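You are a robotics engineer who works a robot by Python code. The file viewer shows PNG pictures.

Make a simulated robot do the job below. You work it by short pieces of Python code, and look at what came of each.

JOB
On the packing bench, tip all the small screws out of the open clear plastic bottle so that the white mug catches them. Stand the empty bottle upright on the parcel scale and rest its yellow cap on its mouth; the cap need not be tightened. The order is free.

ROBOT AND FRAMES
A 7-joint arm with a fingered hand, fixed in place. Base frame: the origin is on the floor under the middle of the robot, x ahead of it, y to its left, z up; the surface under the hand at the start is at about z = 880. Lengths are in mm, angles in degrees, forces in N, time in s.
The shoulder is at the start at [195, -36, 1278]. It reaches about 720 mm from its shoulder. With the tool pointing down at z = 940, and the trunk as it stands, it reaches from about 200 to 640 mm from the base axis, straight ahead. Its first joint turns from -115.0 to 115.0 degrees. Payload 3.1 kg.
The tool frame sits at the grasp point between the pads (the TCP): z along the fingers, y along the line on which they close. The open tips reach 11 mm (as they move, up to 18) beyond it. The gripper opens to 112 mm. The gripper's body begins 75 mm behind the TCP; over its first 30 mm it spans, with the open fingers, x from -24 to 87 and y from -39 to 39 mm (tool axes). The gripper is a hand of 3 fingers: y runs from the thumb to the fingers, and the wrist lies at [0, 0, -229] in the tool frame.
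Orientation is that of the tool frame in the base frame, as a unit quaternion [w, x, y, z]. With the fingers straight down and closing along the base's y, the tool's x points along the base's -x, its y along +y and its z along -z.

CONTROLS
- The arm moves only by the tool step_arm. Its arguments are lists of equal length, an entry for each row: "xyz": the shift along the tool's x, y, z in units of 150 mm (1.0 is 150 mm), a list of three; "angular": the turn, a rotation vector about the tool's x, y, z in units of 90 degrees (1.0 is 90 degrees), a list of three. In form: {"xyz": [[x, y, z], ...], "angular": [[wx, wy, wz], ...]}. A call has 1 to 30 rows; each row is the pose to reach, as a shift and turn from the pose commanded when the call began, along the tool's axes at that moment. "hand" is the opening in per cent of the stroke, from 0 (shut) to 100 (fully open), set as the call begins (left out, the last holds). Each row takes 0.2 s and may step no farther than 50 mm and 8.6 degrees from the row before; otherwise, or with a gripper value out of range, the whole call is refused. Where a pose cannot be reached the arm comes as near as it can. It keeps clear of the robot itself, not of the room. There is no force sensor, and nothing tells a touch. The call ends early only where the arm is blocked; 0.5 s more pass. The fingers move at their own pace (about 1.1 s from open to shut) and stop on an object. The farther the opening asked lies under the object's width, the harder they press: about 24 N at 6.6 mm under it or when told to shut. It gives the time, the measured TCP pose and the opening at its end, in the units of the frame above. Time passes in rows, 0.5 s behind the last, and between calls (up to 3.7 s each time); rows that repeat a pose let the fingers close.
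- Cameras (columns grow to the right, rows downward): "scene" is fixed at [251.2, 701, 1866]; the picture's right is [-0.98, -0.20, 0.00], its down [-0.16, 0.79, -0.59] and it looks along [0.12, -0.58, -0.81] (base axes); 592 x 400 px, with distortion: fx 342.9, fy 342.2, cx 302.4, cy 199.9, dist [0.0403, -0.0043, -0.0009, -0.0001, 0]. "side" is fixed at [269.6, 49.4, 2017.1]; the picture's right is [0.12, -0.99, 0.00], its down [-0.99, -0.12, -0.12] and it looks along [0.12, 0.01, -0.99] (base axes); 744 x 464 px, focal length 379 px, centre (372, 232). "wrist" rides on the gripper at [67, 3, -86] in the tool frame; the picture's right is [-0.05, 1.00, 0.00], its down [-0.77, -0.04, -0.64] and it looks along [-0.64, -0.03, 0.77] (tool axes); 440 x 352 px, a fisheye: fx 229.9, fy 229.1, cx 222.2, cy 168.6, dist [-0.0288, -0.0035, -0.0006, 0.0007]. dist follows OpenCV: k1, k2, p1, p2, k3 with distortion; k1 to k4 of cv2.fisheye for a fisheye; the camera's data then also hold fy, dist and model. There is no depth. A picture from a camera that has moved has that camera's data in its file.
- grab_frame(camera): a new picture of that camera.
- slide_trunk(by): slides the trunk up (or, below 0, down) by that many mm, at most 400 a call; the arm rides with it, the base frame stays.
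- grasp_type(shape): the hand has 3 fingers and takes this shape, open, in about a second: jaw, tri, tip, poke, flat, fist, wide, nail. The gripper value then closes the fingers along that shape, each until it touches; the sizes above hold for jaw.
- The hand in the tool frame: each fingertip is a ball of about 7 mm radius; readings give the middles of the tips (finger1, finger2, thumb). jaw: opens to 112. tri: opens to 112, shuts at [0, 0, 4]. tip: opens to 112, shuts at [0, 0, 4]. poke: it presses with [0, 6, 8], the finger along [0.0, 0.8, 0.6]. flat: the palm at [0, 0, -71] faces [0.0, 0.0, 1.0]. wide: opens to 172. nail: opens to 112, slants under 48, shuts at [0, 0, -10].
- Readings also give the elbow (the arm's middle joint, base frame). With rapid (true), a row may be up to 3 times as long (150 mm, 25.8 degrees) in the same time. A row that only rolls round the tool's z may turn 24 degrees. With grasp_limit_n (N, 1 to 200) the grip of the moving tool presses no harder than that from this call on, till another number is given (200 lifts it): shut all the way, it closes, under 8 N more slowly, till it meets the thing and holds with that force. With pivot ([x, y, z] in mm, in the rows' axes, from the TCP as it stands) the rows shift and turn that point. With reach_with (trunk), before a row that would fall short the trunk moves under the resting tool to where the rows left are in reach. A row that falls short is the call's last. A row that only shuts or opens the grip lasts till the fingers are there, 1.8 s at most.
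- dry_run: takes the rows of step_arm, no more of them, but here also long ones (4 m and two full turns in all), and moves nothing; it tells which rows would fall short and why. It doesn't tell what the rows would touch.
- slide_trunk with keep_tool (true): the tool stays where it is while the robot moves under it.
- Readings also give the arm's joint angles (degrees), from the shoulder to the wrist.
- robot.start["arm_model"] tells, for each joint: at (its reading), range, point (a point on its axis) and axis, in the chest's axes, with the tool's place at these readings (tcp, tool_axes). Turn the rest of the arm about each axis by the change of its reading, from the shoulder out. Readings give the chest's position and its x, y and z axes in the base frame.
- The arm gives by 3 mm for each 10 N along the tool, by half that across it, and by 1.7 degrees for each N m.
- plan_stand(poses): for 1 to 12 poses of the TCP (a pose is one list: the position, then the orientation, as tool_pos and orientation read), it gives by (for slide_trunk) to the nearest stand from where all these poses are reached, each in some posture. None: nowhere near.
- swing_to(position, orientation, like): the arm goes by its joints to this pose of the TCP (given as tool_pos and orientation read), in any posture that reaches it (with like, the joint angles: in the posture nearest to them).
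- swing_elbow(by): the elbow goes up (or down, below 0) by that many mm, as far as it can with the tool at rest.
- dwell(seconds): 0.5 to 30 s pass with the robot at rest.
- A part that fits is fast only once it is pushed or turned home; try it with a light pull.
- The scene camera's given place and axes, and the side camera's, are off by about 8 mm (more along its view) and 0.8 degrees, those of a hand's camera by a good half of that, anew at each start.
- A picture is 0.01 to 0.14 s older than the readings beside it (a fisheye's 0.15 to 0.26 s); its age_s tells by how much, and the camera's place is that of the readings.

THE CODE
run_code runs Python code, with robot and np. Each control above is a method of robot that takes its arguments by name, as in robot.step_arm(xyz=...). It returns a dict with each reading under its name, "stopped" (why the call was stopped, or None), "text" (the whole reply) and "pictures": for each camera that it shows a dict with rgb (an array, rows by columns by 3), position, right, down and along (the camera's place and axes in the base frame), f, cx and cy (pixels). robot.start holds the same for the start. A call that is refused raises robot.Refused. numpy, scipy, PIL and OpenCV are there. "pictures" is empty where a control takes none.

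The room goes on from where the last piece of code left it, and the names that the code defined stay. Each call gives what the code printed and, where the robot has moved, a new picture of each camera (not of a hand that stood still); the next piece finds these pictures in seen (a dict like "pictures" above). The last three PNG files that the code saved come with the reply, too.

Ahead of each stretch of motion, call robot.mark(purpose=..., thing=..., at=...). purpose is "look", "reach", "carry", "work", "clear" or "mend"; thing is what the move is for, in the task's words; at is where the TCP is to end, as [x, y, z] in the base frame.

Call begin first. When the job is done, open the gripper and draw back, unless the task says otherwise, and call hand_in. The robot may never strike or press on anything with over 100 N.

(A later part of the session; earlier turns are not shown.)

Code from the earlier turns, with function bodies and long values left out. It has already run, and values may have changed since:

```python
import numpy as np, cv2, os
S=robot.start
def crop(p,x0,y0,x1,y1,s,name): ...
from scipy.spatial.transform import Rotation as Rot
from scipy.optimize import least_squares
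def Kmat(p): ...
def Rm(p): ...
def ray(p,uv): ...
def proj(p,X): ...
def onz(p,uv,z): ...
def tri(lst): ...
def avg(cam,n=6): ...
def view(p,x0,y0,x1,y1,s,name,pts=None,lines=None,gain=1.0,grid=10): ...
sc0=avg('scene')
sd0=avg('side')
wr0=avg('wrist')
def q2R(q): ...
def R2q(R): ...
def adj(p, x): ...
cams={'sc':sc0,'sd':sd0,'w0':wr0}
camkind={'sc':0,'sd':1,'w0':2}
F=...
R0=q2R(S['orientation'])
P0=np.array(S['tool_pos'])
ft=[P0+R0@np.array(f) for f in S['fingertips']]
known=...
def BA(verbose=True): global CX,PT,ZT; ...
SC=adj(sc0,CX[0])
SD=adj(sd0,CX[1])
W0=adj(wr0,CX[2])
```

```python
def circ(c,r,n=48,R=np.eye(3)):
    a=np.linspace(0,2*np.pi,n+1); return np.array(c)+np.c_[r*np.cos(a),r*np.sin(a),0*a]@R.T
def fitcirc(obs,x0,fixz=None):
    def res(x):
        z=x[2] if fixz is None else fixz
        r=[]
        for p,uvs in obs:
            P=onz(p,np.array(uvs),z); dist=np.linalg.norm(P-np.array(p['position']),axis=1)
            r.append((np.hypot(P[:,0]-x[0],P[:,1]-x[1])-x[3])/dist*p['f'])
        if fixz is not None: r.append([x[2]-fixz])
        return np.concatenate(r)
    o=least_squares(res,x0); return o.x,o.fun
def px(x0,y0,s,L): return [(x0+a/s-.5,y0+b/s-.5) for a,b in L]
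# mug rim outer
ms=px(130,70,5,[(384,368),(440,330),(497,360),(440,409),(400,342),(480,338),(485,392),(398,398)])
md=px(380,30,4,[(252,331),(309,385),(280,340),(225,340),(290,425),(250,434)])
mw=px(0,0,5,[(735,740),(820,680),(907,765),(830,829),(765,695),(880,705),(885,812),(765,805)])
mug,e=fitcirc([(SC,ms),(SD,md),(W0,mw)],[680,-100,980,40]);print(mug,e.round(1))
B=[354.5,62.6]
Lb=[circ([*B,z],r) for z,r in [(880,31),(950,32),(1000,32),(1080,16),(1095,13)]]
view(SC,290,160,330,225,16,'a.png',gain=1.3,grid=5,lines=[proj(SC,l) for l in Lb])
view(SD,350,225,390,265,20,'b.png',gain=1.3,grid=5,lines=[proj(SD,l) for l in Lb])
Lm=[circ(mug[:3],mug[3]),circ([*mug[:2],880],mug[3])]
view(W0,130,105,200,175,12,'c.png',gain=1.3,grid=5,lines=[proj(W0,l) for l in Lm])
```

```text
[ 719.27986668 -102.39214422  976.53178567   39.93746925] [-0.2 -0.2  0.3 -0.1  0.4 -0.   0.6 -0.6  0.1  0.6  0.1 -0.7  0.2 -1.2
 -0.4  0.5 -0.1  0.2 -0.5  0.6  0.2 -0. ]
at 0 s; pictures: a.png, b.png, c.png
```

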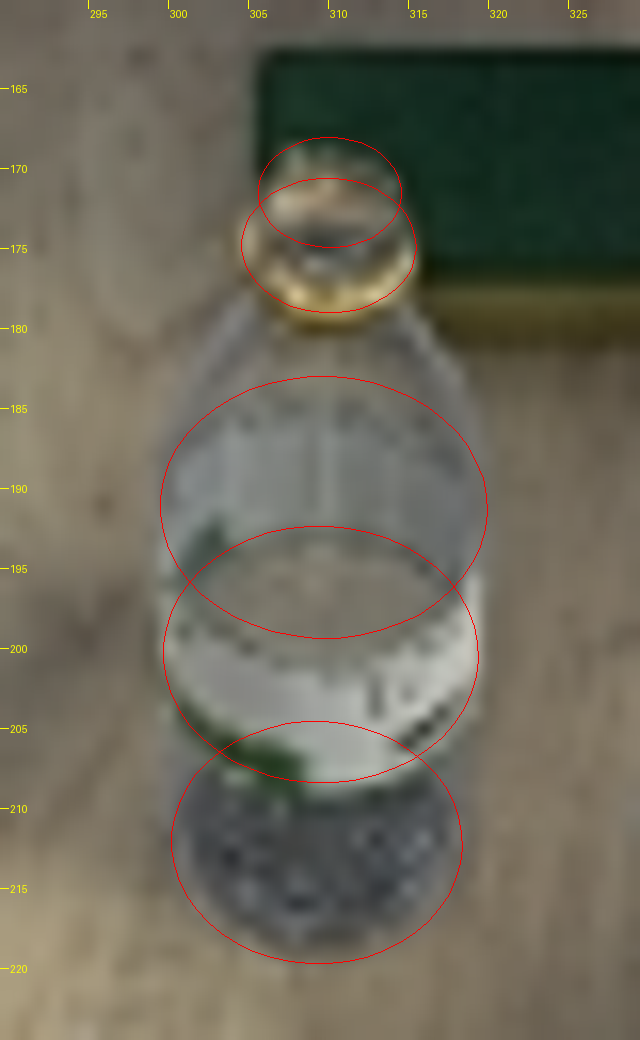

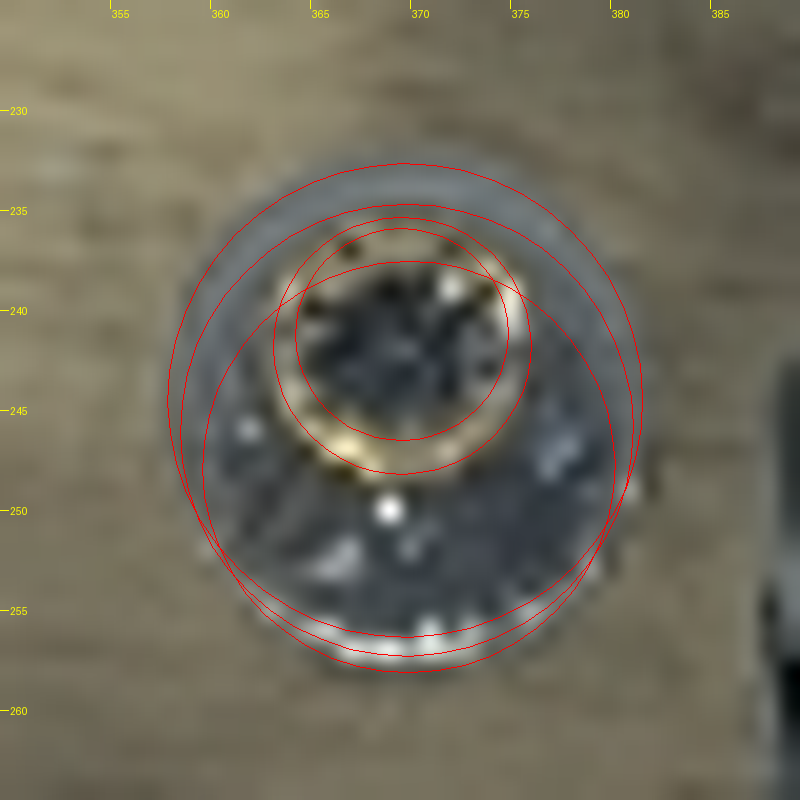

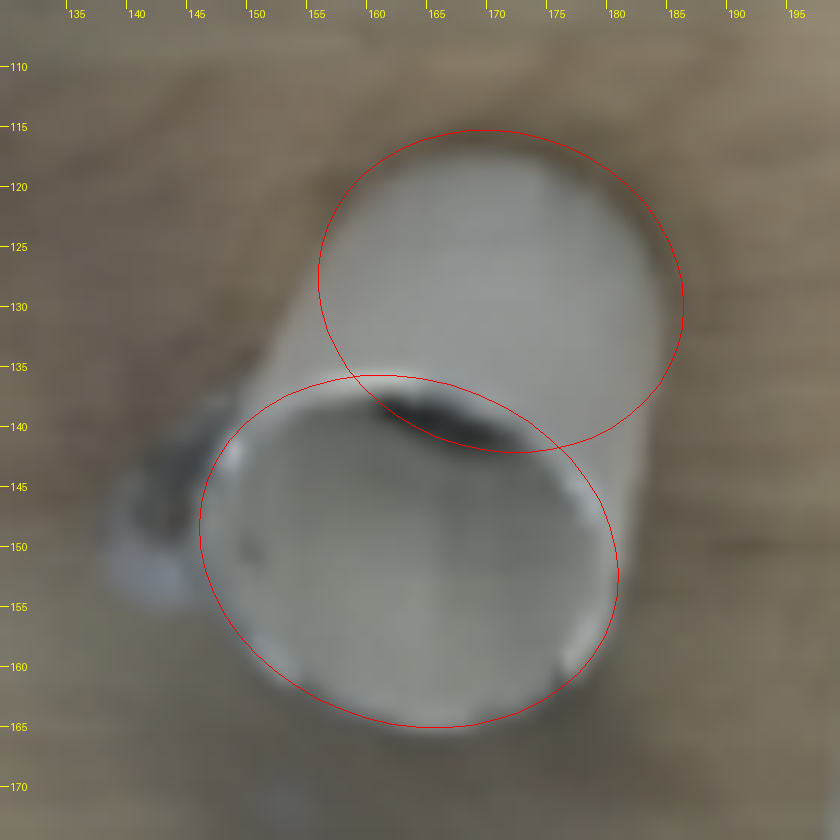

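```python
print('spray nozzle',tri([(SC,(148.5,139)),(SD,(389,49)),(W0,(247.5,241))]))
print('spray head rear',tri([(SC,(173,129)),(SD,(420.5,69)),(W0,(203.5,222.5))]))
print('spray collar',tri([(SC,(165.5,140)),(SD,(406.5,66)),(W0,(220.5,221))]))
print('spray base',onz(W0,(203,154),880),onz(W0,(238,156),880),onz(SC,(195,176),880),onz(SC,(181,191),880))
print('fan hub',tri([(SD,(570,121)),(W0,(29.5,196))]))
print('fan cage left',tri([(SD,(529,92)),(W0,(83,215))]))
print('fan base',onz(SD,(508,135),890))
print('sponge',[onz(SC,u,908).round() for u in [(305.5,162.5),(331,162.5),(331,177),(305.5,177)]])
print('scale',[onz(SD,u,906).round() for u in [(214,151),(298,161),(284,259),(198,248)]])
print('stamp',tri([(SC,(165,212)),(SD,(345.5,94)),(W0,(287.5,164))]))
print('wall',onz(SD,(440,73),880),onz(SD,(200,48),880),'edge',onz(SD,(500,301),880),onz(SD,(200,266),880))
print('chest corners',tri([(SC,(383,195)),(SD,(307,321))]))
AM=S['arm_model']
def fk(q,chest=None,full=False):
    R=np.eye(3);t=np.zeros(3);pts=[]
    for i in range(7):
        p=R@np.array(AM['point'][i])+t; a=R@np.array(AM['axis'][i]); a/=np.linalg.norm(a); pts.append(p)
        Ri=Rot.from_rotvec(a*np.radians(q[i]-AM['at'][i])).as_matrix()
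        R=Ri@R; t=Ri@(t-p)+p
    P=R@np.array(AM['tcp'])+t; Rt=R@np.array(AM['tool_axes']).T
    C=np.array(S['chest axes']).T; c=np.array(S['chest position'] if chest is None else chest)
    if full: return C@P+c,C@Rt,np.array(pts)@C.T+c
    return C@P+c,C@Rt
print(fk(S['joint angles'],full=True))
def Rside(h,a):
    h=np.radians(h);a=np.radians(a)
    z=np.array([np.cos(h)*np.cos(a),np.sin(h)*np.cos(a),-np.sin(a)]);y=np.array([-np.sin(h),np.cos(h),0]);return np.c_[np.cross(y,z),y,z]
rng=np.array(AM['range'])
def ik(P,R,q0,chest=None,w=0.02,j1=None):
    def res(q):
        p,r=fk(q,chest); e=[p-P,np.degrees(Rot.from_matrix(r@R.T).as_rotvec())*3,w*(q-q0)]
        if j1 is not None: e.append([q[0]-j1])
        return np.concatenate(e)
    o=least_squares(res,np.clip(q0,rng[:,0]+1,rng[:,1]-1),bounds=(rng[:,0],rng[:,1]))
    return o.x,np.linalg.norm(o.fun[:6])
for h in (45,60,75,90):
  for j1 in (15,50,80):
    q,e=ik(np.array([354.5,62.6,990]),Rside(h,12),np.array([j1,-20,60,110,60,-70,-90.]),j1=j1)
    print(h,q.round(),round(e,1),fk(q,full=True)[2][3].round())
```

```text
spray nozzle (array([ 830.08280887,   70.94397657, 1140.75440211]), [array([0.68, 0.83]), array([-0.11, -0.22]), array([-0.59,  1.16])])
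spray head rear (array([ 804.34835222,  -14.21857136, 1108.72313382]), [array([-0.09,  0.26]), array([-0.07,  0.4 ]), array([-0.34,  0.58])])
spray collar (array([ 818.77014423,   20.50921505, 1093.28450134]), [array([ 0.08, -0.01]), array([ 0.41, -0.07]), array([ 0.55, -0.08])])
spray base [801.99806704 -27.73042672 880.        ] [813.08919055  66.70669869 880.        ] [795.64189728 -14.63179042 880.        ] [818.9241351   60.01938193 880.        ]
fan hub (array([ 692.14659319, -381.54673067, 1147.47916239]), [array([0.13, 0.56]), array([0.34, 0.52])])
fan cage left (array([ 778.07443856, -288.47489988, 1113.1945135 ]), [array([-0.99, -1.63]), array([-1.57, -1.37])])
fan base [ 750.88661402 -320.01724209  890.        ]
sponge [array([ 405., -132.,  908.]), array([ 312., -149.,  908.]), array([302., -81., 908.]), array([392., -64., 908.])]
scale [array([589., 566., 906.]), array([588., 309., 906.]), array([290., 308., 906.]), array([293., 564., 906.])]
stamp (array([798.76399401, 188.9688296 , 941.27281817]), [array([0.37, 0.22]), array([-0.08, -0.04]), array([-0.15,  0.48])])
wall [933.89775275 -92.87214355 880.        ] [927.45025755 679.00455396 880.        ] edge [ 243.10152925 -338.4842441   880.        ] [240.71480387 560.79101398 880.        ]
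chest corners (array([ 156.68891918,  175.19603962, 1181.85723105]), [array([-0.83, -0.06]), array([-0.15,  0.93])])
(array([ 503.69482269,   34.76470059, 1290.8804919 ]), array([[-1.00000097e+00,  1.54917740e-03,  1.65300670e-03],
       [ 1.54625002e-03,  9.99999694e-01,  3.38754451e-04],
       [-1.65275071e-03,  3.40682359e-04, -1.00000297e+00]]), array([[ 6.02403200e+01,  5.00200000e-01,  1.19870814e+03],
       [ 1.95649918e+02, -3.52905052e+01,  1.27872746e+03],
       [ 1.95581932e+02, -3.52704577e+01,  1.29872762e+03],
       [ 2.79361574e+02, -1.62500831e+01,  1.52055002e+03],
       [ 3.54386459e+02,  8.14597838e-01,  1.54269350e+03],
       [ 5.03297024e+02,  3.46930543e+01,  1.51958118e+03],
       [ 5.03465689e+02,  3.46537288e+01,  1.44958098e+03]]))
45 [  22. -127.  128.  128.   68. -115.  -23.] 4.7 [ 147.  109. 1129.]
45 [  46.  -44.  109.  127.  -54. -115. -133.] 4.6 [ 370. -108. 1192.]
45 [  80. -101.   97.  121.  -26. -112. -106.] 0.0 [ 300.  -57. 1239.]
60 [  15.   48.   98.  122. -109.  -59. -129.] 0.1 [ 297. -240. 1232.]
60 [  50.  -35.  100.  123.  -71.  -91. -131.] 0.0 [ 369. -164. 1226.]
60 [  80.  -82.   93.  115.  -56.  -93. -113.] 0.0 [ 318. -128. 1254.]
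75 [  15.   34.   93.  115. -116.  -64. -116.] 0.0 [ 348. -213. 1253.]
75 [  50.  -32.   93.  116.  -86.  -78. -119.] 0.0 [ 373. -178. 1253.]
75 [ 65. 123. 155. 116.  77. -80.   2.] 12.5 [  52. -116. 1071.]
90 [  15.   23.   90.  107. -124.  -68. -104.] 0.0 [ 380. -181. 1265.]
90 [  50.  -35.   90.  105. -101.  -75. -104.] 0.0 [ 378. -167. 1266.]
90 [ 57. 135. 155. 117.  76. -92.  -0.] 38.2 [  70. -103. 1071.]
at 0 s; pictures: none, as the robot has not moved
```

```python
Pc=np.array(S['tool_pos'],float);Rc=q2R(S['orientation'])
def rows(poses,P=None,R=None):
    P=Pc if P is None else P; R=Rc if R is None else R
    xyz=[(R.T@(p-P)/150).tolist() for p,r in poses]
    ang=[(Rot.from_matrix(R.T@r).as_rotvec()/(np.pi/2)).tolist() for p,r in poses]
    return dict(xyz=xyz,angular=ang)
def steps(poses):
    L=[(Pc,Rc)]+list(poses)
    return max(np.linalg.norm(a[0]-b[0]) for a,b in zip(L,L[1:])),max(np.degrees(Rot.from_matrix(a[1].T@b[1]).magnitude()) for a,b in zip(L,L[1:]))
def slerp(Ra,Rb,t): return Ra@Rot.from_rotvec(Rot.from_matrix(Ra.T@Rb).as_rotvec()*t).as_matrix()
def bez(pts,t):
    pts=[np.array(p,float) for p in pts]
    while len(pts)>1: pts=[a*(1-t)+b*t for a,b in zip(pts,pts[1:])]
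    return pts[0]
def ease(n,k=0.25):
    t=np.arange(1,n+1)/n; v=1/(1-k)
    return np.where(t<k,v*t*t/(2*k),np.where(t>1-k,1-v*(1-t)**2/(2*k),v*(t-k/2)))
def path(pts,Ra,Rb,n,k=0.25): return [(bez(pts,t),slerp(Ra,Rb,t)) for t in ease(n,k)]
AL=12;HG=70
Rg=Rside(HG,AL); Pg=np.array([354.5,62.6,993.])
Ppre=Pg-80*Rg[:,2]
app=path([Pc,[440,-60,1150],[340,-70,1030],Ppre],Rc,Rg,20)
print(steps(app),Ppre)
print(robot.dry_run(**rows(app+[(Pg,Rg)]))['text'])
def Rpour(h,tilt,a=AL):
    hz=np.array([np.cos(np.radians(h)),np.sin(np.radians(h)),0])
    return Rot.from_rotvec(hz*np.radians(tilt)).as_matrix()@Rside(h,a)
mouth_t=Rg.T@(np.array([354.5,62.6,1092])-Pg);print(mouth_t)
for h in (20,35,50):
    seq=[app[6],app[10],app[14],app[-1],(Pg,Rg),(Pg+[20,0,70],Rg),(np.array([500,20,1070.]),Rpour(55,30))]
    for tl,z in [(60,1040),(90,1015),(120,995),(150,985),(175,980),(120,1000),(60,1060)]:
        R=Rpour(h,tl);seq.append((np.array([719,-102,z])-R@mouth_t,R))
    seq+=[(np.array([540,150,1080.]),Rside(50,AL)),(np.array([450,410,1050.]),Rside(60,AL)),(np.array([450,410,1019.]),Rside(60,AL))]
    print(h,robot.dry_run(**rows(seq))['text'])
    q=np.array(S['joint angles'])
    for p,r in seq:
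        q,e=ik(p,r,q,w=0.02*np.array([3,1,1,1,1,1,1])); print('  ',p.round(),q.round(),round(e,1),fk(q,full=True)[2][3].round())
```

```text
(np.float64(32.23411786687479), np.float64(6.731737229133745)) [ 327.73630539  -10.9326466  1009.63293527]
would fall short: row 9, 10, 11, 12, 13, 14, 15, 16, 17, 18, 19, 20, 21 (row 9: joint 1, 7 at its end (1 is at the shoulder); short by 5.0 mm and 1.0 degrees; another posture of the arm reaches the last pose; with reach_with the robot looks for a place from which the rows are in reach)
fingertips at the last pose, as now bent (base frame): [[295.0, 86.0, 982.0], [297.0, 90.0, 1001.0], [413.0, 44.0, 992.0]]
[-96.83661247   0.         -20.58325739]
20 would fall short: row 2, 3, 4, 5, 6, 7, 8, 9, 15, 16, 17 (row 2: joint 1, 7 at its end (1 is at the shoulder); short by 57.0 mm and 14.0 degrees; another posture of the arm reaches the last pose; with reach_with the robot looks for a place from which the rows are in reach)
fingertips at the last pose, as now bent (base frame): [[396.0, 443.0, 1008.0], [398.0, 447.0, 1028.0], [505.0, 381.0, 1018.0]]
   [ 441.  -28. 1172.] [  23.  -11.   -4.  145.   42.   31. -154.] 0.1 [ 207.  -59. 1536.]
   [ 383.  -47. 1086.] [ 112. -109.   39.  105.   56.   34. -172.] 53.5 [ 182. -139. 1460.]
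   [ 341.  -35. 1028.] [ 112. -110.   55.   90.   48.   47. -172.] 138.5 [ 219. -138. 1407.]
   [ 328.  -11. 1010.] [ 112.  -99.  115.    2.   64.   97. -172.] 140.5 [ 201. -174. 1168.]
   [354.  63. 993.] [ 112. -112.  115.    2.   65.   82. -172.] 125.2 [ 207. -130. 1168.]
   [ 374.   63. 1063.] [ 112. -110.  108.    2.   68.   89. -172.] 113.8 [ 222. -136. 1195.]
   [ 500.   20. 1070.] [ 112. -104.  114.    2.   88.   73. -172.] 22.1 [ 207. -158. 1172.]
   [690. -21. 990.] [  61.  -59.  127.    2.  129.   44. -172.] 0.5 [ 296. -129. 1131.]
   [ 685.   -9. 1015.] [  63.  -62.  126.    4.  135.   50. -147.] 0.0 [ 295. -127. 1135.]
   [ 690.  -21. 1044.] [  65.  -63.  123.    7.  140.   55. -121.] 0.0 [ 299. -131. 1143.]
   [ 702.  -55. 1071.] [ 65. -61. 119.  12. 145.  59. -94.] 0.0 [ 308. -140. 1155.]
   [ 716.  -94. 1079.] [ 61. -54. 117.  17. 147.  61. -72.] 0.0 [ 321. -149. 1163.]
   [ 690.  -21. 1050.] [  65.  -64.  125.    2.  138.   52. -118.] 0.0 [ 292. -131. 1136.]
   [ 690.  -21. 1010.] [  68.  -67.  124.    2.  128.   42. -170.] 0.0 [ 290. -133. 1140.]
   [ 540.  150. 1080.] [ 112. -127.  105.    2.   74.   38. -172.] 44.1 [ 219.  -73. 1206.]
   [ 450.  410. 1050.] [  74. -131.  109.    2.   81.    2. -172.] 29.1 [ 215.   42. 1190.]
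   [ 450.  410. 1019.] [  64. -122.  113.   13.   -6.  -24.  -85.] 0.1 [ 229.   45. 1174.]
35 would fall short: row 2, 3, 4, 5, 6, 7, 8, 15, 16, 17 (row 2: joint 1, 7 at its end (1 is at the shoulder); short by 57.0 mm and 14.0 degrees; another posture of the arm reaches the last pose; with reach_with the robot looks for a place from which the rows are in reach)
fingertips at the last pose, as now bent (base frame): [[396.0, 443.0, 1008.0], [398.0, 447.0, 1028.0], [505.0, 381.0, 1018.0]]
   [ 441.  -28. 1172.] [  23.  -11.   -4.  145.   42.   31. -154.] 0.1 [ 207.  -59. 1536.]
   [ 383.  -47. 1086.] [ 112. -109.   39.  105.   56.   34. -172.] 53.5 [ 182. -139. 1460.]
   [ 341.  -35. 1028.] [ 112. -110.   55.   90.   48.   47. -172.] 138.5 [ 219. -138. 1407.]
   [ 328.  -11. 1010.] [ 112.  -99.  115.    2.   64.   97. -172.] 140.5 [ 201. -174. 1168.]
   [354.  63. 993.] [ 112. -112.  115.    2.   65.   82. -172.] 125.2 [ 207. -130. 1168.]
   [ 374.   63. 1063.] [ 112. -110.  108.    2.   68.   89. -172.] 113.8 [ 222. -136. 1195.]
   [ 500.   20. 1070.] [ 112. -104.  114.    2.   88.   73. -172.] 22.1 [ 207. -158. 1172.]
   [670. -32. 990.] [  51.  -38.  120.   16.  109.   64. -168.] 0.3 [ 332. -151. 1153.]
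   [ 662.  -21. 1015.] [  52.  -40.  114.   27.  115.   71. -146.] 0.0 [ 342. -153. 1172.]
   [ 670.  -32. 1044.] [  51.  -38.  112.   30.  119.   76. -118.] 0.0 [ 349. -156. 1180.]
   [ 691.  -61. 1071.] [ 47. -30. 112.  26. 122.  78. -86.] 0.0 [ 353. -159. 1178.]
   [ 714.  -95. 1079.] [ 29.  -5. 116.  17. 120.  78. -55.] 0.8 [ 361. -149. 1164.]
   [ 670.  -32. 1050.] [  53.  -40.  125.    2.  115.   69. -104.] 0.1 [ 314. -149. 1136.]
   [ 670.  -32. 1010.] [  57.  -45.  124.    2.  105.   60. -158.] 0.0 [ 311. -152. 1140.]
   [ 540.  150. 1080.] [ 112. -127.  105.    2.   74.   38. -172.] 44.1 [ 219.  -73. 1206.]
   [ 450.  410. 1050.] [  74. -131.  109.    2.   81.    2. -172.] 29.1 [ 215.   42. 1190.]
   [ 450.  410. 1019.] [  64. -122.  113.   13.   -6.  -24.  -85.] 0.1 [ 229.   45. 1174.]
50 would fall short: row 2, 3, 4, 5, 6, 7, 8, 9, 10, 11, 12, 13, 14, 15, 16, 17 (row 2: joint 1, 7 at its end (1 is at the shoulder); short by 57.0 mm and 14.0 degrees; another posture of the arm reaches the last pose; with reach_with the robot looks for a place from which the rows are in reach)
fingertips at the last pose, as now bent (base frame): [[396.0, 443.0, 1008.0], [398.0, 447.0, 1028.0], [505.0, 381.0, 1018.0]]
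   [ 441.  -28. 1172.] [  23.  -11.   -4.  145.   42.   31. -154.] 0.1 [ 207.  -59. 1536.]
   [ 383.  -47. 1086.] [ 112. -109.   39.  105.   56.   34. -172.] 53.5 [ 182. -139. 1460.]
   [ 341.  -35. 1028.] [ 112. -110.   55.   90.   48.   47. -172.] 138.5 [ 219. -138. 1407.]
   [ 328.  -11. 1010.] [ 112.  -99.  115.    2.   64.   97. -172.] 140.5 [ 201. -174. 1168.]
   [354.  63. 993.] [ 112. -112.  115.    2.   65.   82. -172.] 125.2 [ 207. -130. 1168.]
   [ 374.   63. 1063.] [ 112. -110.  108.    2.   68.   89. -172.] 113.8 [ 222. -136. 1195.]
   [ 500.   20. 1070.] [ 112. -104.  114.    2.   88.   73. -172.] 22.1 [ 207. -158. 1172.]
   [653. -47. 990.] [  28.   -1.  117.   16.   88.   80. -163.] 14.0 [ 358. -151. 1161.]
   [ 643.  -38. 1015.] [  27.   -0.  118.   16.   91.   86. -134.] 10.4 [ 357. -150. 1160.]
   [ 653.  -47. 1044.] [  27.    0.  117.   16.   97.   89. -104.] 11.7 [ 359. -152. 1163.]
   [ 681.  -70. 1071.] [ 27.   0. 115.  16. 103.  87. -72.] 17.9 [ 362. -156. 1170.]
   [ 712.  -96. 1079.] [ 28.   0. 113.  16. 107.  82. -46.] 28.0 [ 365. -158. 1175.]
   [ 653.  -47. 1050.] [  27.    0.  116.   16.   96.   90. -103.] 9.9 [ 360. -152. 1164.]
   [ 653.  -47. 1010.] [  27.    0.  115.   16.   88.   82. -161.] 7.1 [ 362. -153. 1167.]
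   [ 540.  150. 1080.] [ 112. -127.  105.    2.   74.   38. -172.] 44.1 [ 219.  -73. 1206.]
   [ 450.  410. 1050.] [  74. -131.  109.    2.   81.    2. -172.] 29.1 [ 215.   42. 1190.]
   [ 450.  410. 1019.] [  64. -122.  113.   13.   -6.  -24.  -85.] 0.1 [ 229.   45. 1174.]
at 0 s; pictures: scene, wrist, side
```

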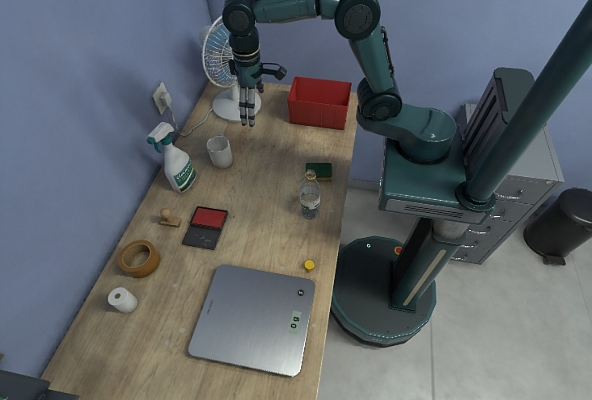

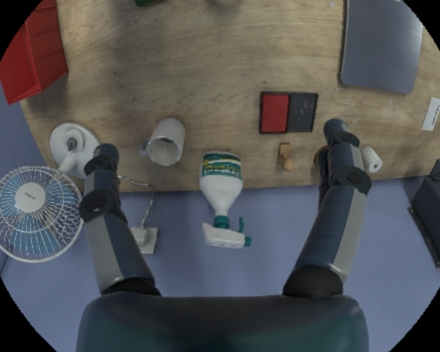

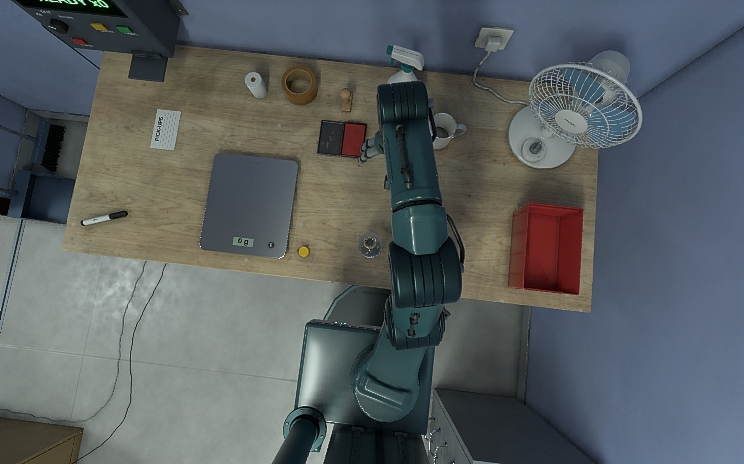

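```python
AL=6;HG=70
Rg=Rside(HG,AL); Pg=np.array([354.5,62.6,998.]); Ppre=Pg-85*Rg[:,2]+[0,0,10]
mouth_t=Rg.T@(np.array([354.5,62.6,1092])-Pg)
def simseq(seq,q,chest=None,sub=4,show=True):
    pp,rr=fk(q,chest)
    for p,r in seq:
        for t in np.arange(1,sub+1)/sub:
            q,e=ik(pp+(p-pp)*t,slerp(rr,r,t),q,chest,w=0.02)
        pp,rr=p,r
        if show: print('  ',p.round(),q.round(),round(e,1),fk(q,chest,full=True)[2][3].round())
    return q
for j1 in (25,45):
    qpre,e=ik(Ppre,Rg,np.array([j1,-10,93,116,-86,-78,-119.]),j1=j1);print(qpre.round(),e)
    for t in np.linspace(0,1,9):
        q=np.array(S['joint angles'])*(1-t)+qpre*t; p,r,pts=fk(q,full=True); print('    swing',p.round(),r[:,2].round(2),pts[6].round(),pts[3].round())
    h=20
    seq=[(Pg,Rg),(Pg+[20,0,50],Rg),(np.array([520,20,1060.]),Rpour(45,30,AL))]
    for tl,z in [(60,1040),(90,1015),(120,995),(150,985),(175,980),(120,1000),(60,1060)]:
        R=Rpour(h,tl,AL);seq.append((np.array([719,-102,z])-R@mouth_t,R))
    seq+=[(np.array([560,180,1080.]),Rside(40,AL)),(np.array([450,410,1050.]),Rside(55,AL)),(np.array([450,410,1024.]),Rside(55,AL))]
    simseq(seq,qpre)
```

```text
[  25.   45.   90.  111. -137.  -68. -105.] 0.01583204199133079
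    swing [ 504.   35. 1291.] [ 0.  0. -1.] [ 503.   35. 1450.] [ 279.  -16. 1521.]
    swing [ 569.  -83. 1232.] [ 0.13 -0.26 -0.96] [ 549.  -42. 1384.] [ 317.  -33. 1503.]
    swing [ 599. -189. 1178.] [ 0.21 -0.42 -0.88] [ 566. -121. 1317.] [ 347.  -63. 1480.]
    swing [ 601. -261. 1114.] [ 0.29 -0.45 -0.85] [ 556. -190. 1248.] [ 366. -102. 1451.]
    swing [ 575. -288. 1036.] [ 0.35 -0.32 -0.88] [ 520. -237. 1176.] [ 372. -146. 1419.]
    swing [ 522. -261.  962.] [ 0.36 -0.03 -0.93] [ 464. -256. 1110.] [ 363. -191. 1382.]
    swing [ 451. -187.  921.] [ 0.34  0.36 -0.87] [ 397. -244. 1059.] [ 341. -231. 1344.]
    swing [382. -92. 939.] [ 0.33  0.73 -0.59] [ 329. -209. 1033.] [ 307. -262. 1304.]
    swing [ 326.  -17. 1017.] [ 0.34  0.93 -0.1 ] [ 272. -165. 1034.] [ 266. -281. 1264.]
   [354.  63. 998.] [  10.   48.   97.  112. -122.  -67. -114.] 0.0 [ 320. -220. 1237.]
   [ 374.   63. 1048.] [   7.   47.   84.  123. -119.  -70. -113.] 0.0 [ 339. -209. 1290.]
   [ 520.   20. 1060.] [  1.  40.  79. 113. -88. -85. -72.] 0.0 [ 379. -159. 1310.]
   [691. -26. 993.] [ -1.  24. 102.  64. -50. -78. -19.] 0.0 [ 405.  -88. 1218.]
   [ 687.  -14. 1015.] [ -0.  22.  98.  71. -49. -83.   8.] 0.0 [ 412.  -86. 1232.]
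   [ 691.  -26. 1042.] [  2.  20.  95.  75. -48. -86.  38.] 0.0 [ 415.  -94. 1247.]
   [ 703.  -58. 1066.] [  6.  18.  92.  74. -47. -86.  70.] 0.0 [ 413. -111. 1258.]
   [ 716.  -94. 1074.] [ 11.  15.  93.  68. -47. -83.  99.] 0.0 [ 408. -128. 1253.]
   [ 691.  -26. 1047.] [  2.  21.  93.  76. -48. -86.  38.] 0.0 [ 415.  -94. 1252.]
   [ 691.  -26. 1013.] [ -2.  26.  96.  71. -51. -79. -20.] 0.0 [ 410.  -89. 1240.]
   [ 560.  180. 1080.] [ -28.   38.   74.  122.  -49.  -94. -102.] 0.0 [ 416.   29. 1332.]
   [ 450.  410. 1050.] [-58.  28.  81. 114. -25. -97. -96.] 0.0 [ 342.  236. 1302.]
   [ 450.  410. 1024.] [-57.  27.  87. 107. -25. -97. -96.] 0.0 [ 341.  236. 1276.]
[  45.   11.   92.  116. -120.  -69. -114.] 0.009021821276663346
    swing [ 504.   35. 1291.] [ 0.  0. -1.] [ 503.   35. 1450.] [ 279.  -16. 1521.]
    swing [ 565.  -70. 1226.] [ 0.12 -0.22 -0.97] [ 546.  -34. 1380.] [ 315.  -35. 1503.]
    swing [ 595. -164. 1165.] [ 0.21 -0.36 -0.91] [ 563. -106. 1309.] [ 345.  -65. 1479.]
    swing [ 599. -227. 1097.] [ 0.29 -0.37 -0.88] [ 554. -168. 1237.] [ 365. -103. 1449.]
    swing [ 575. -249. 1020.] [ 0.34 -0.24 -0.91] [ 521. -211. 1165.] [ 374. -146. 1416.]
    swing [ 523. -224.  951.] [ 0.35  0.04 -0.94] [ 468. -230. 1100.] [ 370. -190. 1379.]
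    swing [ 452. -159.  916.] [ 0.32  0.41 -0.86] [ 401. -224. 1052.] [ 354. -232. 1339.]
    swing [381. -78. 938.] [ 0.31  0.76 -0.58] [ 333. -198. 1030.] [ 326. -267. 1298.]
    swing [ 326.  -17. 1017.] [ 0.34  0.93 -0.1 ] [ 272. -165. 1034.] [ 290. -293. 1258.]
   [354.  63. 998.] [  29.   13.   99.  115. -105.  -73. -123.] 0.0 [ 352. -219. 1228.]
   [ 374.   63. 1048.] [  26.   13.   86.  127. -103.  -75. -122.] 0.0 [ 370. -211. 1281.]
   [ 520.   20. 1060.] [ 17.  15.  80. 117. -79. -88. -76.] 0.0 [ 396. -167. 1308.]
   [691. -26. 993.] [  9.  11. 101.  67. -46. -79. -21.] 0.0 [ 410.  -96. 1221.]
   [ 687.  -14. 1015.] [  9.   9.  98.  73. -44. -84.   6.] 0.0 [ 416.  -93. 1234.]
   [ 691.  -26. 1042.] [ 11.   8.  94.  76. -44. -86.  36.] 0.0 [ 418. -100. 1249.]
   [ 703.  -58. 1066.] [ 14.   7.  91.  76. -44. -86.  69.] 0.0 [ 415. -117. 1260.]
   [ 716.  -94. 1074.] [ 17.   6.  92.  69. -44. -83.  98.] 0.0 [ 409. -133. 1255.]
   [ 691.  -26. 1047.] [ 11.   8.  93.  78. -44. -86.  36.] 0.0 [ 419. -100. 1254.]
   [ 691.  -26. 1013.] [  8.  11.  96.  74. -46. -80. -23.] 0.0 [ 416.  -98. 1243.]
   [ 560.  180. 1080.] [ -11.    8.   75.  126.  -38. -100. -102.] 0.0 [ 434.   36. 1329.]
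   [ 450.  410. 1050.] [ -42.    2.   81.  116.  -15. -101.  -94.] 0.0 [ 347.  247. 1301.]
   [ 450.  410. 1024.] [ -42.    2.   88.  109.  -15. -100.  -94.] 0.0 [ 346.  246. 1275.]
at 0 s; pictures: none, as the robot has not moved
```

```python
for P,h,a,j1 in [([370,-50,1120],60,20,45),([350,-40,1090],65,15,50),([400,-50,1130],50,30,40),([350,-40,1090],65,30,60)]:
    P=np.array(P,float);R=Rside(h,a)
    qq,e=ik(P,R,np.array([j1,-10,80,116,-86,-78,-119.]),j1=j1);print(P,h,a,qq.round(),e)
    for t in np.linspace(0,1,9):
        q=np.array(S['joint angles'])*(1-t)+qq*t; p,r,pts=fk(q,full=True); print('    swing',p.round(),r[:,2].round(2),pts[6].round(),pts[3].round())
```

```text
[ 370.  -50. 1120.] 60 20 [  45.    8.   50.  146. -107.  -65. -106.] 0.011338461855115849
    swing [ 504.   35. 1291.] [ 0.  0. -1.] [ 503.   35. 1450.] [ 279.  -16. 1521.]
    swing [ 550.  -63. 1242.] [ 0.13 -0.2  -0.97] [ 529.  -32. 1396.] [ 296.  -36. 1513.]
    swing [ 571. -150. 1200.] [ 0.23 -0.33 -0.91] [ 534.  -97. 1345.] [ 309.  -60. 1504.]
    swing [ 573. -210. 1157.] [ 0.32 -0.36 -0.87] [ 522. -153. 1296.] [ 319.  -89. 1494.]
    swing [ 556. -235. 1109.] [ 0.4  -0.27 -0.88] [ 493. -192. 1249.] [ 323. -121. 1483.]
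    swing [ 521. -222. 1064.] [ 0.44 -0.06 -0.9 ] [ 451. -213. 1207.] [ 322. -156. 1470.]
    swing [ 471. -175. 1040.] [ 0.45  0.25 -0.86] [ 400. -214. 1177.] [ 314. -191. 1456.]
    swing [ 417. -109. 1056.] [ 0.45  0.57 -0.69] [ 346. -200. 1165.] [ 300. -226. 1442.]
    swing [ 370.  -50. 1120.] [ 0.47  0.81 -0.34] [ 295. -179. 1174.] [ 280. -259. 1426.]
[ 350.  -40. 1090.] 65 15 [  50.    1.   64.  138. -109.  -66. -112.] 0.007517891225993246
    swing [ 504.   35. 1291.] [ 0.  0. -1.] [ 503.   35. 1450.] [ 279.  -16. 1521.]
    swing [ 553.  -64. 1235.] [ 0.12 -0.2  -0.97] [ 533.  -32. 1389.] [ 302.  -36. 1510.]
    swing [ 576. -151. 1185.] [ 0.22 -0.33 -0.92] [ 542.  -98. 1331.] [ 321.  -63. 1496.]
    swing [ 578. -211. 1132.] [ 0.3  -0.35 -0.89] [ 530. -155. 1273.] [ 335.  -95. 1480.]
    swing [ 558. -233. 1075.] [ 0.36 -0.24 -0.9 ] [ 500. -195. 1218.] [ 342. -132. 1462.]
    swing [ 516. -216. 1023.] [ 0.39 -0.   -0.92] [ 454. -215. 1169.] [ 341. -171. 1442.]
    swing [ 458. -164.  997.] [ 0.38  0.32 -0.87] [ 398. -215. 1135.] [ 332. -210. 1420.]
    swing [ 399.  -95. 1018.] [ 0.38  0.66 -0.65] [ 339. -200. 1121.] [ 316. -248. 1397.]
    swing [ 350.  -40. 1090.] [ 0.41  0.88 -0.26] [ 285. -179. 1131.] [ 291. -284. 1372.]
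[ 400.  -50. 1130.] 50 30 [  31.   23.   38.  147. -106.  -60.  -93.] 16.350403276539232
    swing [ 504.   35. 1291.] [ 0.  0. -1.] [ 503.   35. 1450.] [ 279.  -16. 1521.]
    swing [ 550.  -60. 1250.] [ 0.15 -0.19 -0.97] [ 527.  -29. 1404.] [ 292.  -33. 1516.]
    swing [ 573. -144. 1218.] [ 0.26 -0.34 -0.91] [ 532.  -91. 1361.] [ 302.  -52. 1510.]
    swing [ 579. -205. 1185.] [ 0.35 -0.39 -0.85] [ 523. -143. 1320.] [ 309.  -75. 1504.]
    swing [ 569. -233. 1147.] [ 0.44 -0.32 -0.84] [ 499. -182. 1280.] [ 312. -101. 1497.]
    swing [ 542. -225. 1107.] [ 0.5  -0.14 -0.86] [ 464. -203. 1243.] [ 311. -128. 1490.]
    swing [ 501. -186. 1080.] [ 0.52  0.13 -0.85] [ 419. -206. 1214.] [ 306. -156. 1482.]
    swing [ 453. -123. 1082.] [ 0.51  0.44 -0.74] [ 371. -193. 1199.] [ 296. -183. 1473.]
    swing [ 405.  -58. 1127.] [ 0.51  0.72 -0.47] [ 324. -171. 1202.] [ 280. -210. 1464.]
[ 350.  -40. 1090.] 65 30 [  61.  -25.   48.  147.  -92.  -59. -107.] 1.3247839676949087
    swing [ 504.   35. 1291.] [ 0.  0. -1.] [ 503.   35. 1450.] [ 279.  -16. 1521.]
    swing [ 544.  -48. 1241.] [ 0.12 -0.17 -0.98] [ 525.  -22. 1396.] [ 293.  -37. 1513.]
    swing [ 565. -121. 1197.] [ 0.22 -0.28 -0.93] [ 529.  -77. 1345.] [ 304.  -60. 1505.]
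    swing [ 568. -173. 1153.] [ 0.31 -0.3  -0.9 ] [ 518. -124. 1296.] [ 312.  -86. 1495.]
    swing [ 554. -195. 1108.] [ 0.39 -0.22 -0.9 ] [ 493. -160. 1250.] [ 317. -114. 1485.]
    swing [ 521. -187. 1065.] [ 0.42 -0.04 -0.91] [ 454. -181. 1209.] [ 317. -144. 1473.]
    swing [ 469. -150. 1039.] [ 0.41  0.23 -0.88] [ 404. -186. 1179.] [ 312. -175. 1460.]
    swing [ 409.  -96. 1044.] [ 0.38  0.53 -0.76] [ 349. -180. 1164.] [ 303. -206. 1446.]
    swing [ 351.  -40. 1090.] [ 0.36  0.79 -0.5 ] [ 293. -166. 1169.] [ 289. -236. 1431.]
at 0 s; pictures: none, as the robot has not moved
```

```python
AL=5;HG=70
Rg=Rside(HG,AL); Pg=np.array([354.5,62.6,998.])
P=np.array([335,-35,1070.]);R=Rside(68,22)
qq,e=ik(P,R,np.array([60,-20,60,140,-90,-60,-110.]),j1=58);print(qq.round(),e)
for t in np.linspace(0,1,9):
    q=np.array(S['joint angles'])*(1-t)+qq*t; p,r,pts=fk(q,full=True); print('    swing',p.round(),r[:,2].round(2),(p+r@[87,0,-90]).round())
robot.mark(purpose='reach',thing='clear plastic bottle',at=Pg.tolist())
try:
    r=robot.swing_to(position=P.tolist(),orientation=R2q(R),like=qq.tolist()); print(r['text']); Pc,Rc=P,R; last=r
except robot.Refused as ex: print('refused',ex)
```

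```text
[  58.  -15.   63.  141. -100.  -62. -115.] 0.002785836924107094
    swing [ 504.   35. 1291.] [ 0.  0. -1.] [ 417.   35. 1381.]
    swing [ 548.  -56. 1234.] [ 0.11 -0.18 -0.98] [ 452.  -45. 1313.]
    swing [ 569. -137. 1182.] [ 0.2  -0.31 -0.93] [ 467. -129. 1254.]
    swing [ 570. -193. 1129.] [ 0.28 -0.33 -0.9 ] [ 467. -202. 1200.]
    swing [ 550. -216. 1073.] [ 0.34 -0.23 -0.91] [ 454. -251. 1145.]
    swing [ 508. -202. 1022.] [ 0.36 -0.01 -0.93] [ 426. -270. 1088.]
    swing [ 450. -156.  995.] [ 0.34  0.29 -0.89] [ 385. -253. 1039.]
    swing [ 388.  -92. 1008.] [ 0.33  0.62 -0.72] [ 337. -206. 1012.]
    swing [ 335.  -35. 1070.] [ 0.35  0.86 -0.37] [ 292. -143. 1023.]
t: 3.8
tool_pos: [335.0, -35.4, 1069.9]
orientation: [0.463, -0.462, 0.688, 0.314]
grip_width: 111.9
shape: jaw
fingertips: [[10.0, 62.5, 5.1], [-9.6, 61.7, 4.4], [-0.1, -64.0, 3.3]]
joint angles: [58.4, -15.8, 62.6, 140.8, -99.6, -61.7, -114.8]
elbow: [297.1, -269.9, 1378.8]
trunk travel left (down, up): [-875.0, 115.0]
chest position: [-0.4, -1.4, 1298.8]
chest axes: [[1.0, 0.0, -0.0008], [0.0, 1.0, 0.0008], [0.0008, -0.0008, 1.0]]
at 4 s; pictures: scene, wrist, side
```

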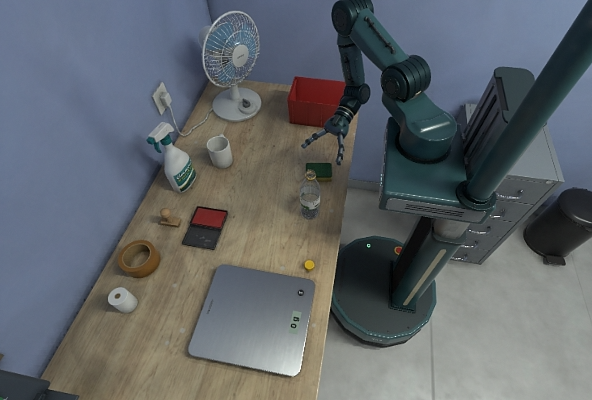

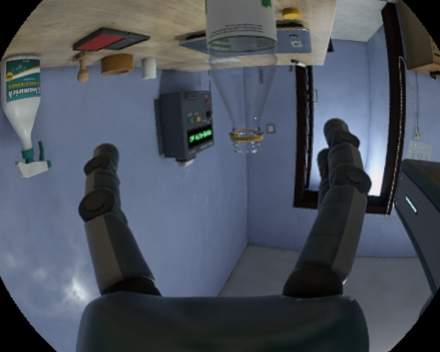

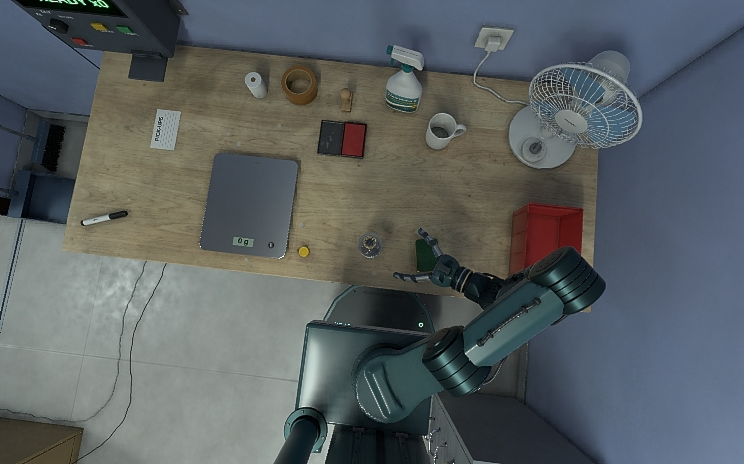

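```python
wr1=avg('wrist');sc1=avg('scene');sd1=avg('side')
W1=adj(wr1,CX[2])
Lb=[circ([*B,z],r) for z,r in [(990,32),(1020,32),(1080,16),(1092,13)]]
view(W1,180,0,320,170,7,'a.png',gain=1.4,grid=10,lines=[proj(W1,l) for l in Lb],pts=[proj(W1,PT[n]) for n in PT])
view(W1,0,0,200,190,6,'b.png',gain=1.4,grid=10,pts=[proj(W1,PT[n]) for n in PT])
view(sd1,380,100,480,300,6,'c.png',gain=1.3,grid=10,lines=[proj(SD,l) for l in Lm],pts=[proj(SD,Pc+Rc@np.array(f)) for f in last['fingertips']])
```

```text
at 4 s; pictures: a.png, b.png, c.png
```

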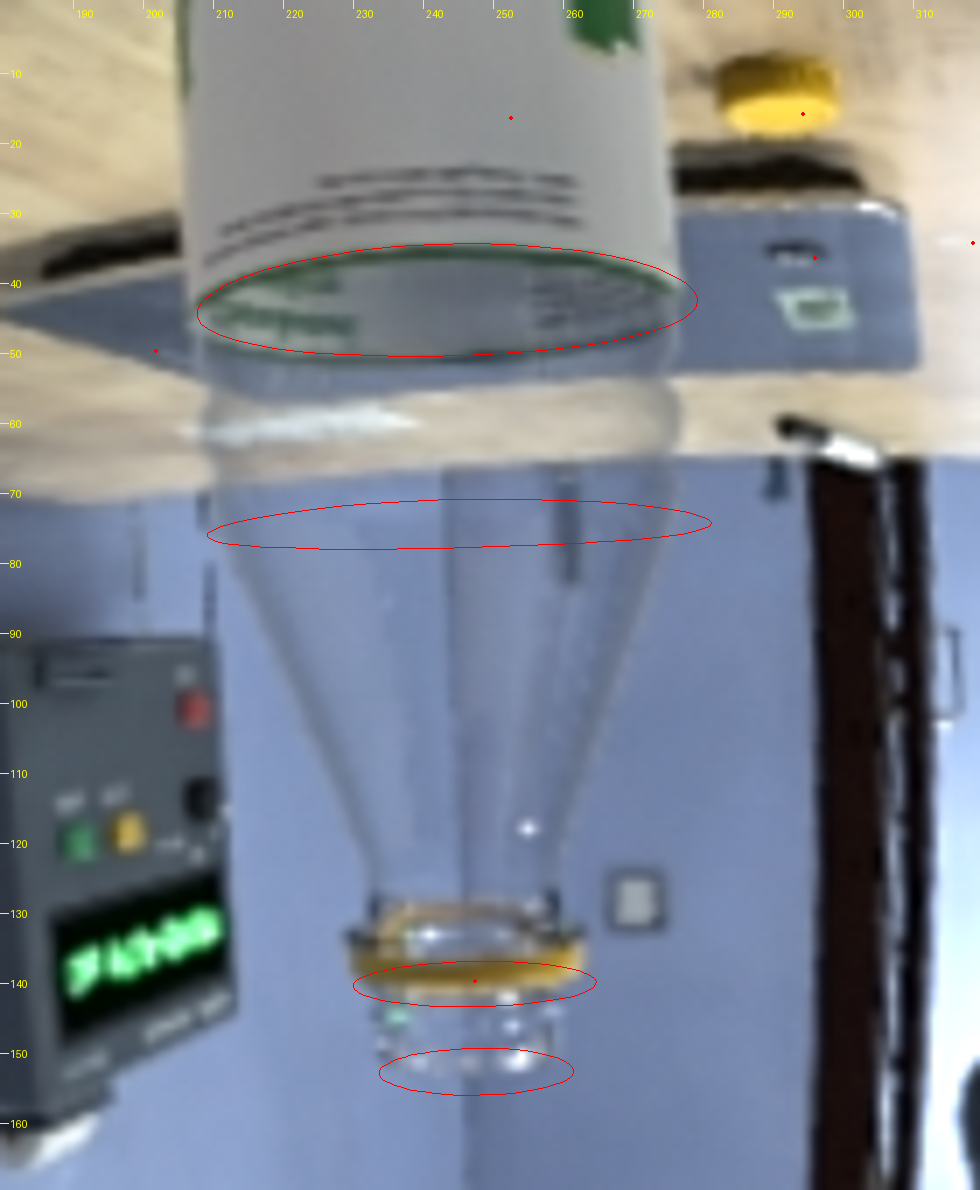

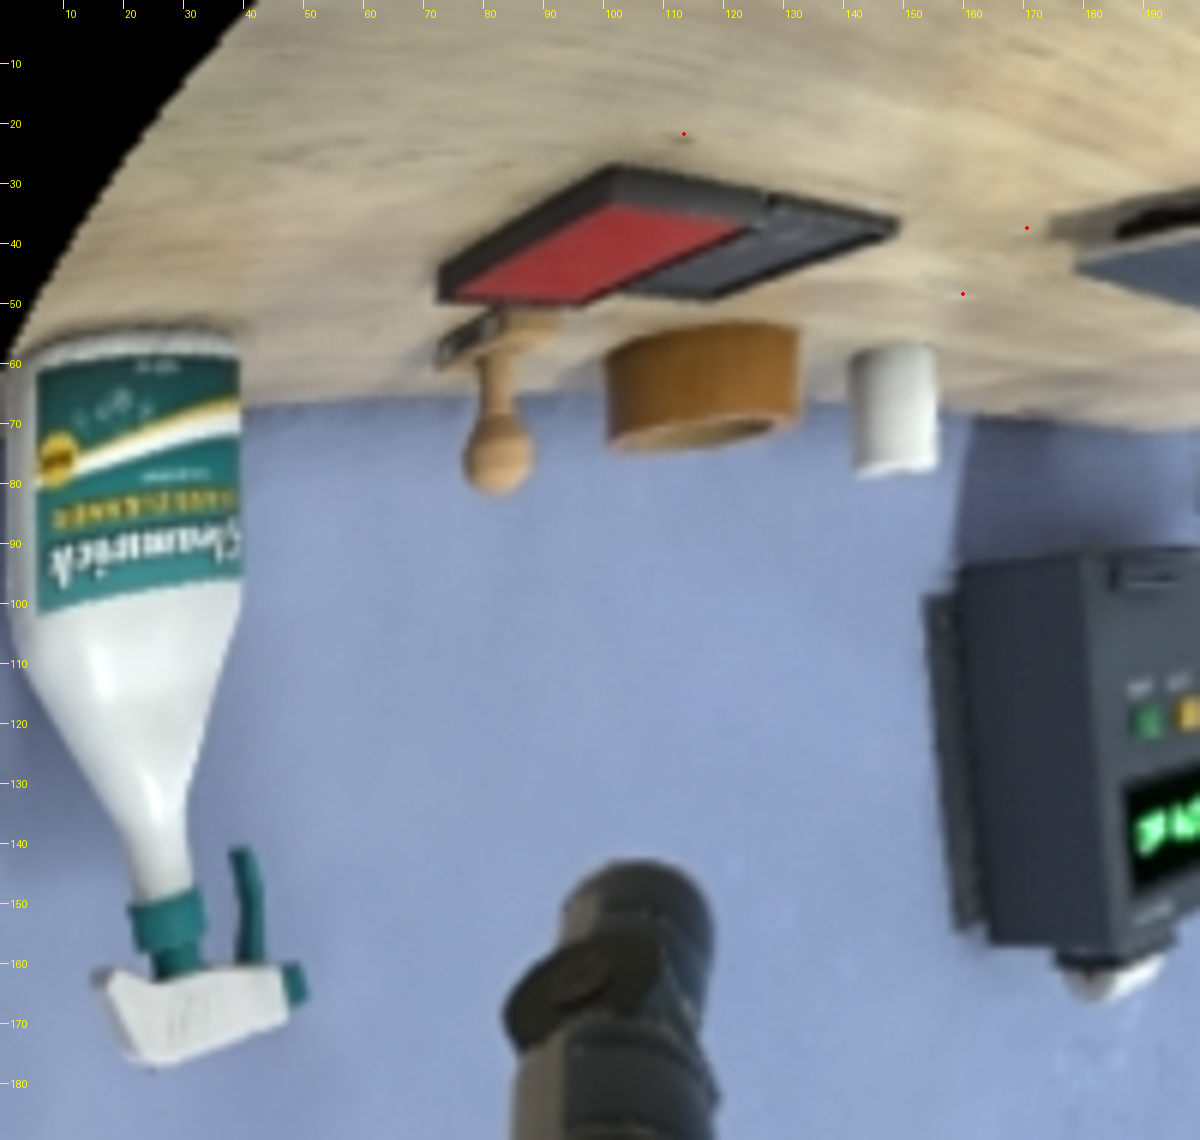

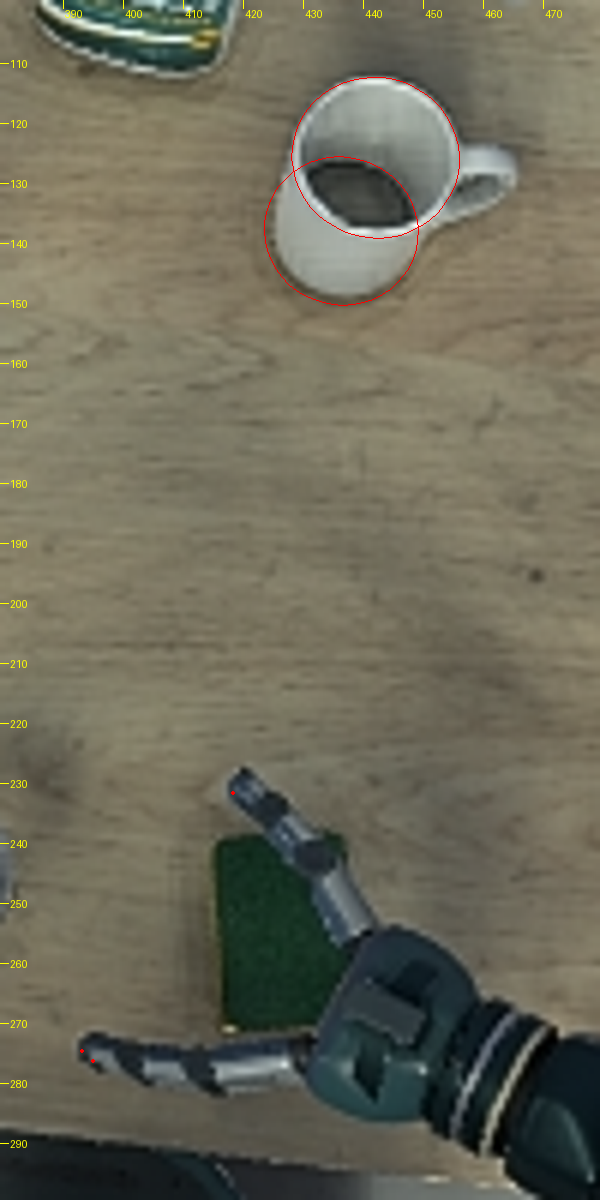

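```python
cams['w1']=wr1;camkind['w1']=2
F['cap'][1]['w1']=(290.8,15.8);F['button'][1]['w1']=(293.5,35.5);F['E'][1]['w1']=(113.3,22.7);F['B'][1]['w1']=(316.9,33.9);F['ring'][1]['w1']=(246.4,136.4)
F['stamp']=(0,{'sc':(165,212),'sd':(345.5,94),'w0':(287.5,164),'w1':(82.7,76.2)})
F['collar']=(0,{'sc':(165.5,140),'sd':(406.5,66),'w0':(220.5,221),'w1':(27.3,153.2)})
Pm=np.array(last['tool_pos']);Rmm=q2R(last['orientation'])
ft1=[Pm+Rmm@np.array(f) for f in last['fingertips']]
known+=[('sd',ft1[2],(419.7,229.7),0.8),('sd',ft1[1],(394.8,274),0.8)]
BA()
SC=adj(sc0,CX[0]);SD=adj(sd0,CX[1]);W0=adj(wr0,CX[2]);W1=adj(wr1,CX[2])
view(sc1,290,120,360,180,14,'a.png',gain=1.4,grid=5,pts=[proj(SC,f) for f in ft1])
B=PT['ring'][:2]
Lb=[circ([*B,z],r) for z,r in [(990,31),(1005,31),(1076,15),(1089,12.5)]]
view(W1,190,20,300,170,8,'b.png',gain=1.4,grid=10,lines=[proj(W1,l) for l in Lb],pts=[proj(W1,PT[n]) for n in PT])
md=px(380,100,6,[(375,76),(460,158),(378,238),(293,158),(316,99),(435,99),(435,216),(318,216)])
mug,e=fitcirc([(SC,ms),(SD,md),(W0,mw)],[680,-100,980,40]);print(mug,e.round(1))
```

```text
known sc [ 0.09 -0.74]
  known sc [ 0.19 -1.18]
  known sc [-0.15 -0.36]
  known sd [-0.02 -0.67]
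  known sd [-0.32  1.53]
  known sd [-0.22  0.34]
[[ 0.14  0.91  2.96 -0.93  0.22  1.06]
 [ 2.85  1.89 -3.49 -0.08 -0.11  0.73]
 [ 1.26  3.59 -6.1  -0.26  0.06  0.38]] 879.1814960573149 1.3181169452353605
A [401.4 283.6 879.2] [1.1 1.8 1.3]
B [277.9 433.4 879.2] [1.4 2.4 1.3]
C [632.  512.1 879.2] [1.4 2.6 1.3]
D [705.2 394.2 879.2] [1.4 2.3 1.3]
E [604.3 131.3 879.2] [1.1 1.5 1.3]
F [ 547.5 -216.7  879.2] [1.3 1.6 1.3]
G [ 434.8 -301.2  879.2] [1.5 1.7 1.3]
H [282.7  46.4 879.2] [1.5 1.5 1.3]
I [614.2 320.9 879.2] [1.2 2.  1.3]
bin1 [ 516.  -351.1 1003.1] [1.5 2.6 3. ]
bin2 [ 516.2 -498.9 1002.1] [1.8 3.2 3.1]
button [329.7 358.2 904.2] [1.2 2.1 1.4]
cap [322.4 262.2 891.5] [1.2 1.8 1.4]
ring [ 354.1   65.  1077.6] [1.  1.3 1.4]
stamp [799.5 190.1 942.1] [1.7 1.7 1.7]
collar [ 818.3   19.9 1094.4] [1.6 1.4 1.5]
[ 718.12443244 -101.24322607  976.63106116   40.12120827] [-0.2 -0.2  0.3 -0.2  0.4 -0.1  0.6 -0.6  0.1  0.2 -0.  -0.4 -0.1  0.4
  0.2 -0.  -0.5  0.3 -0.2  0.2 -0.6  0.5  0.1 -0.1]
at 4 s; pictures: a.png, b.png
```

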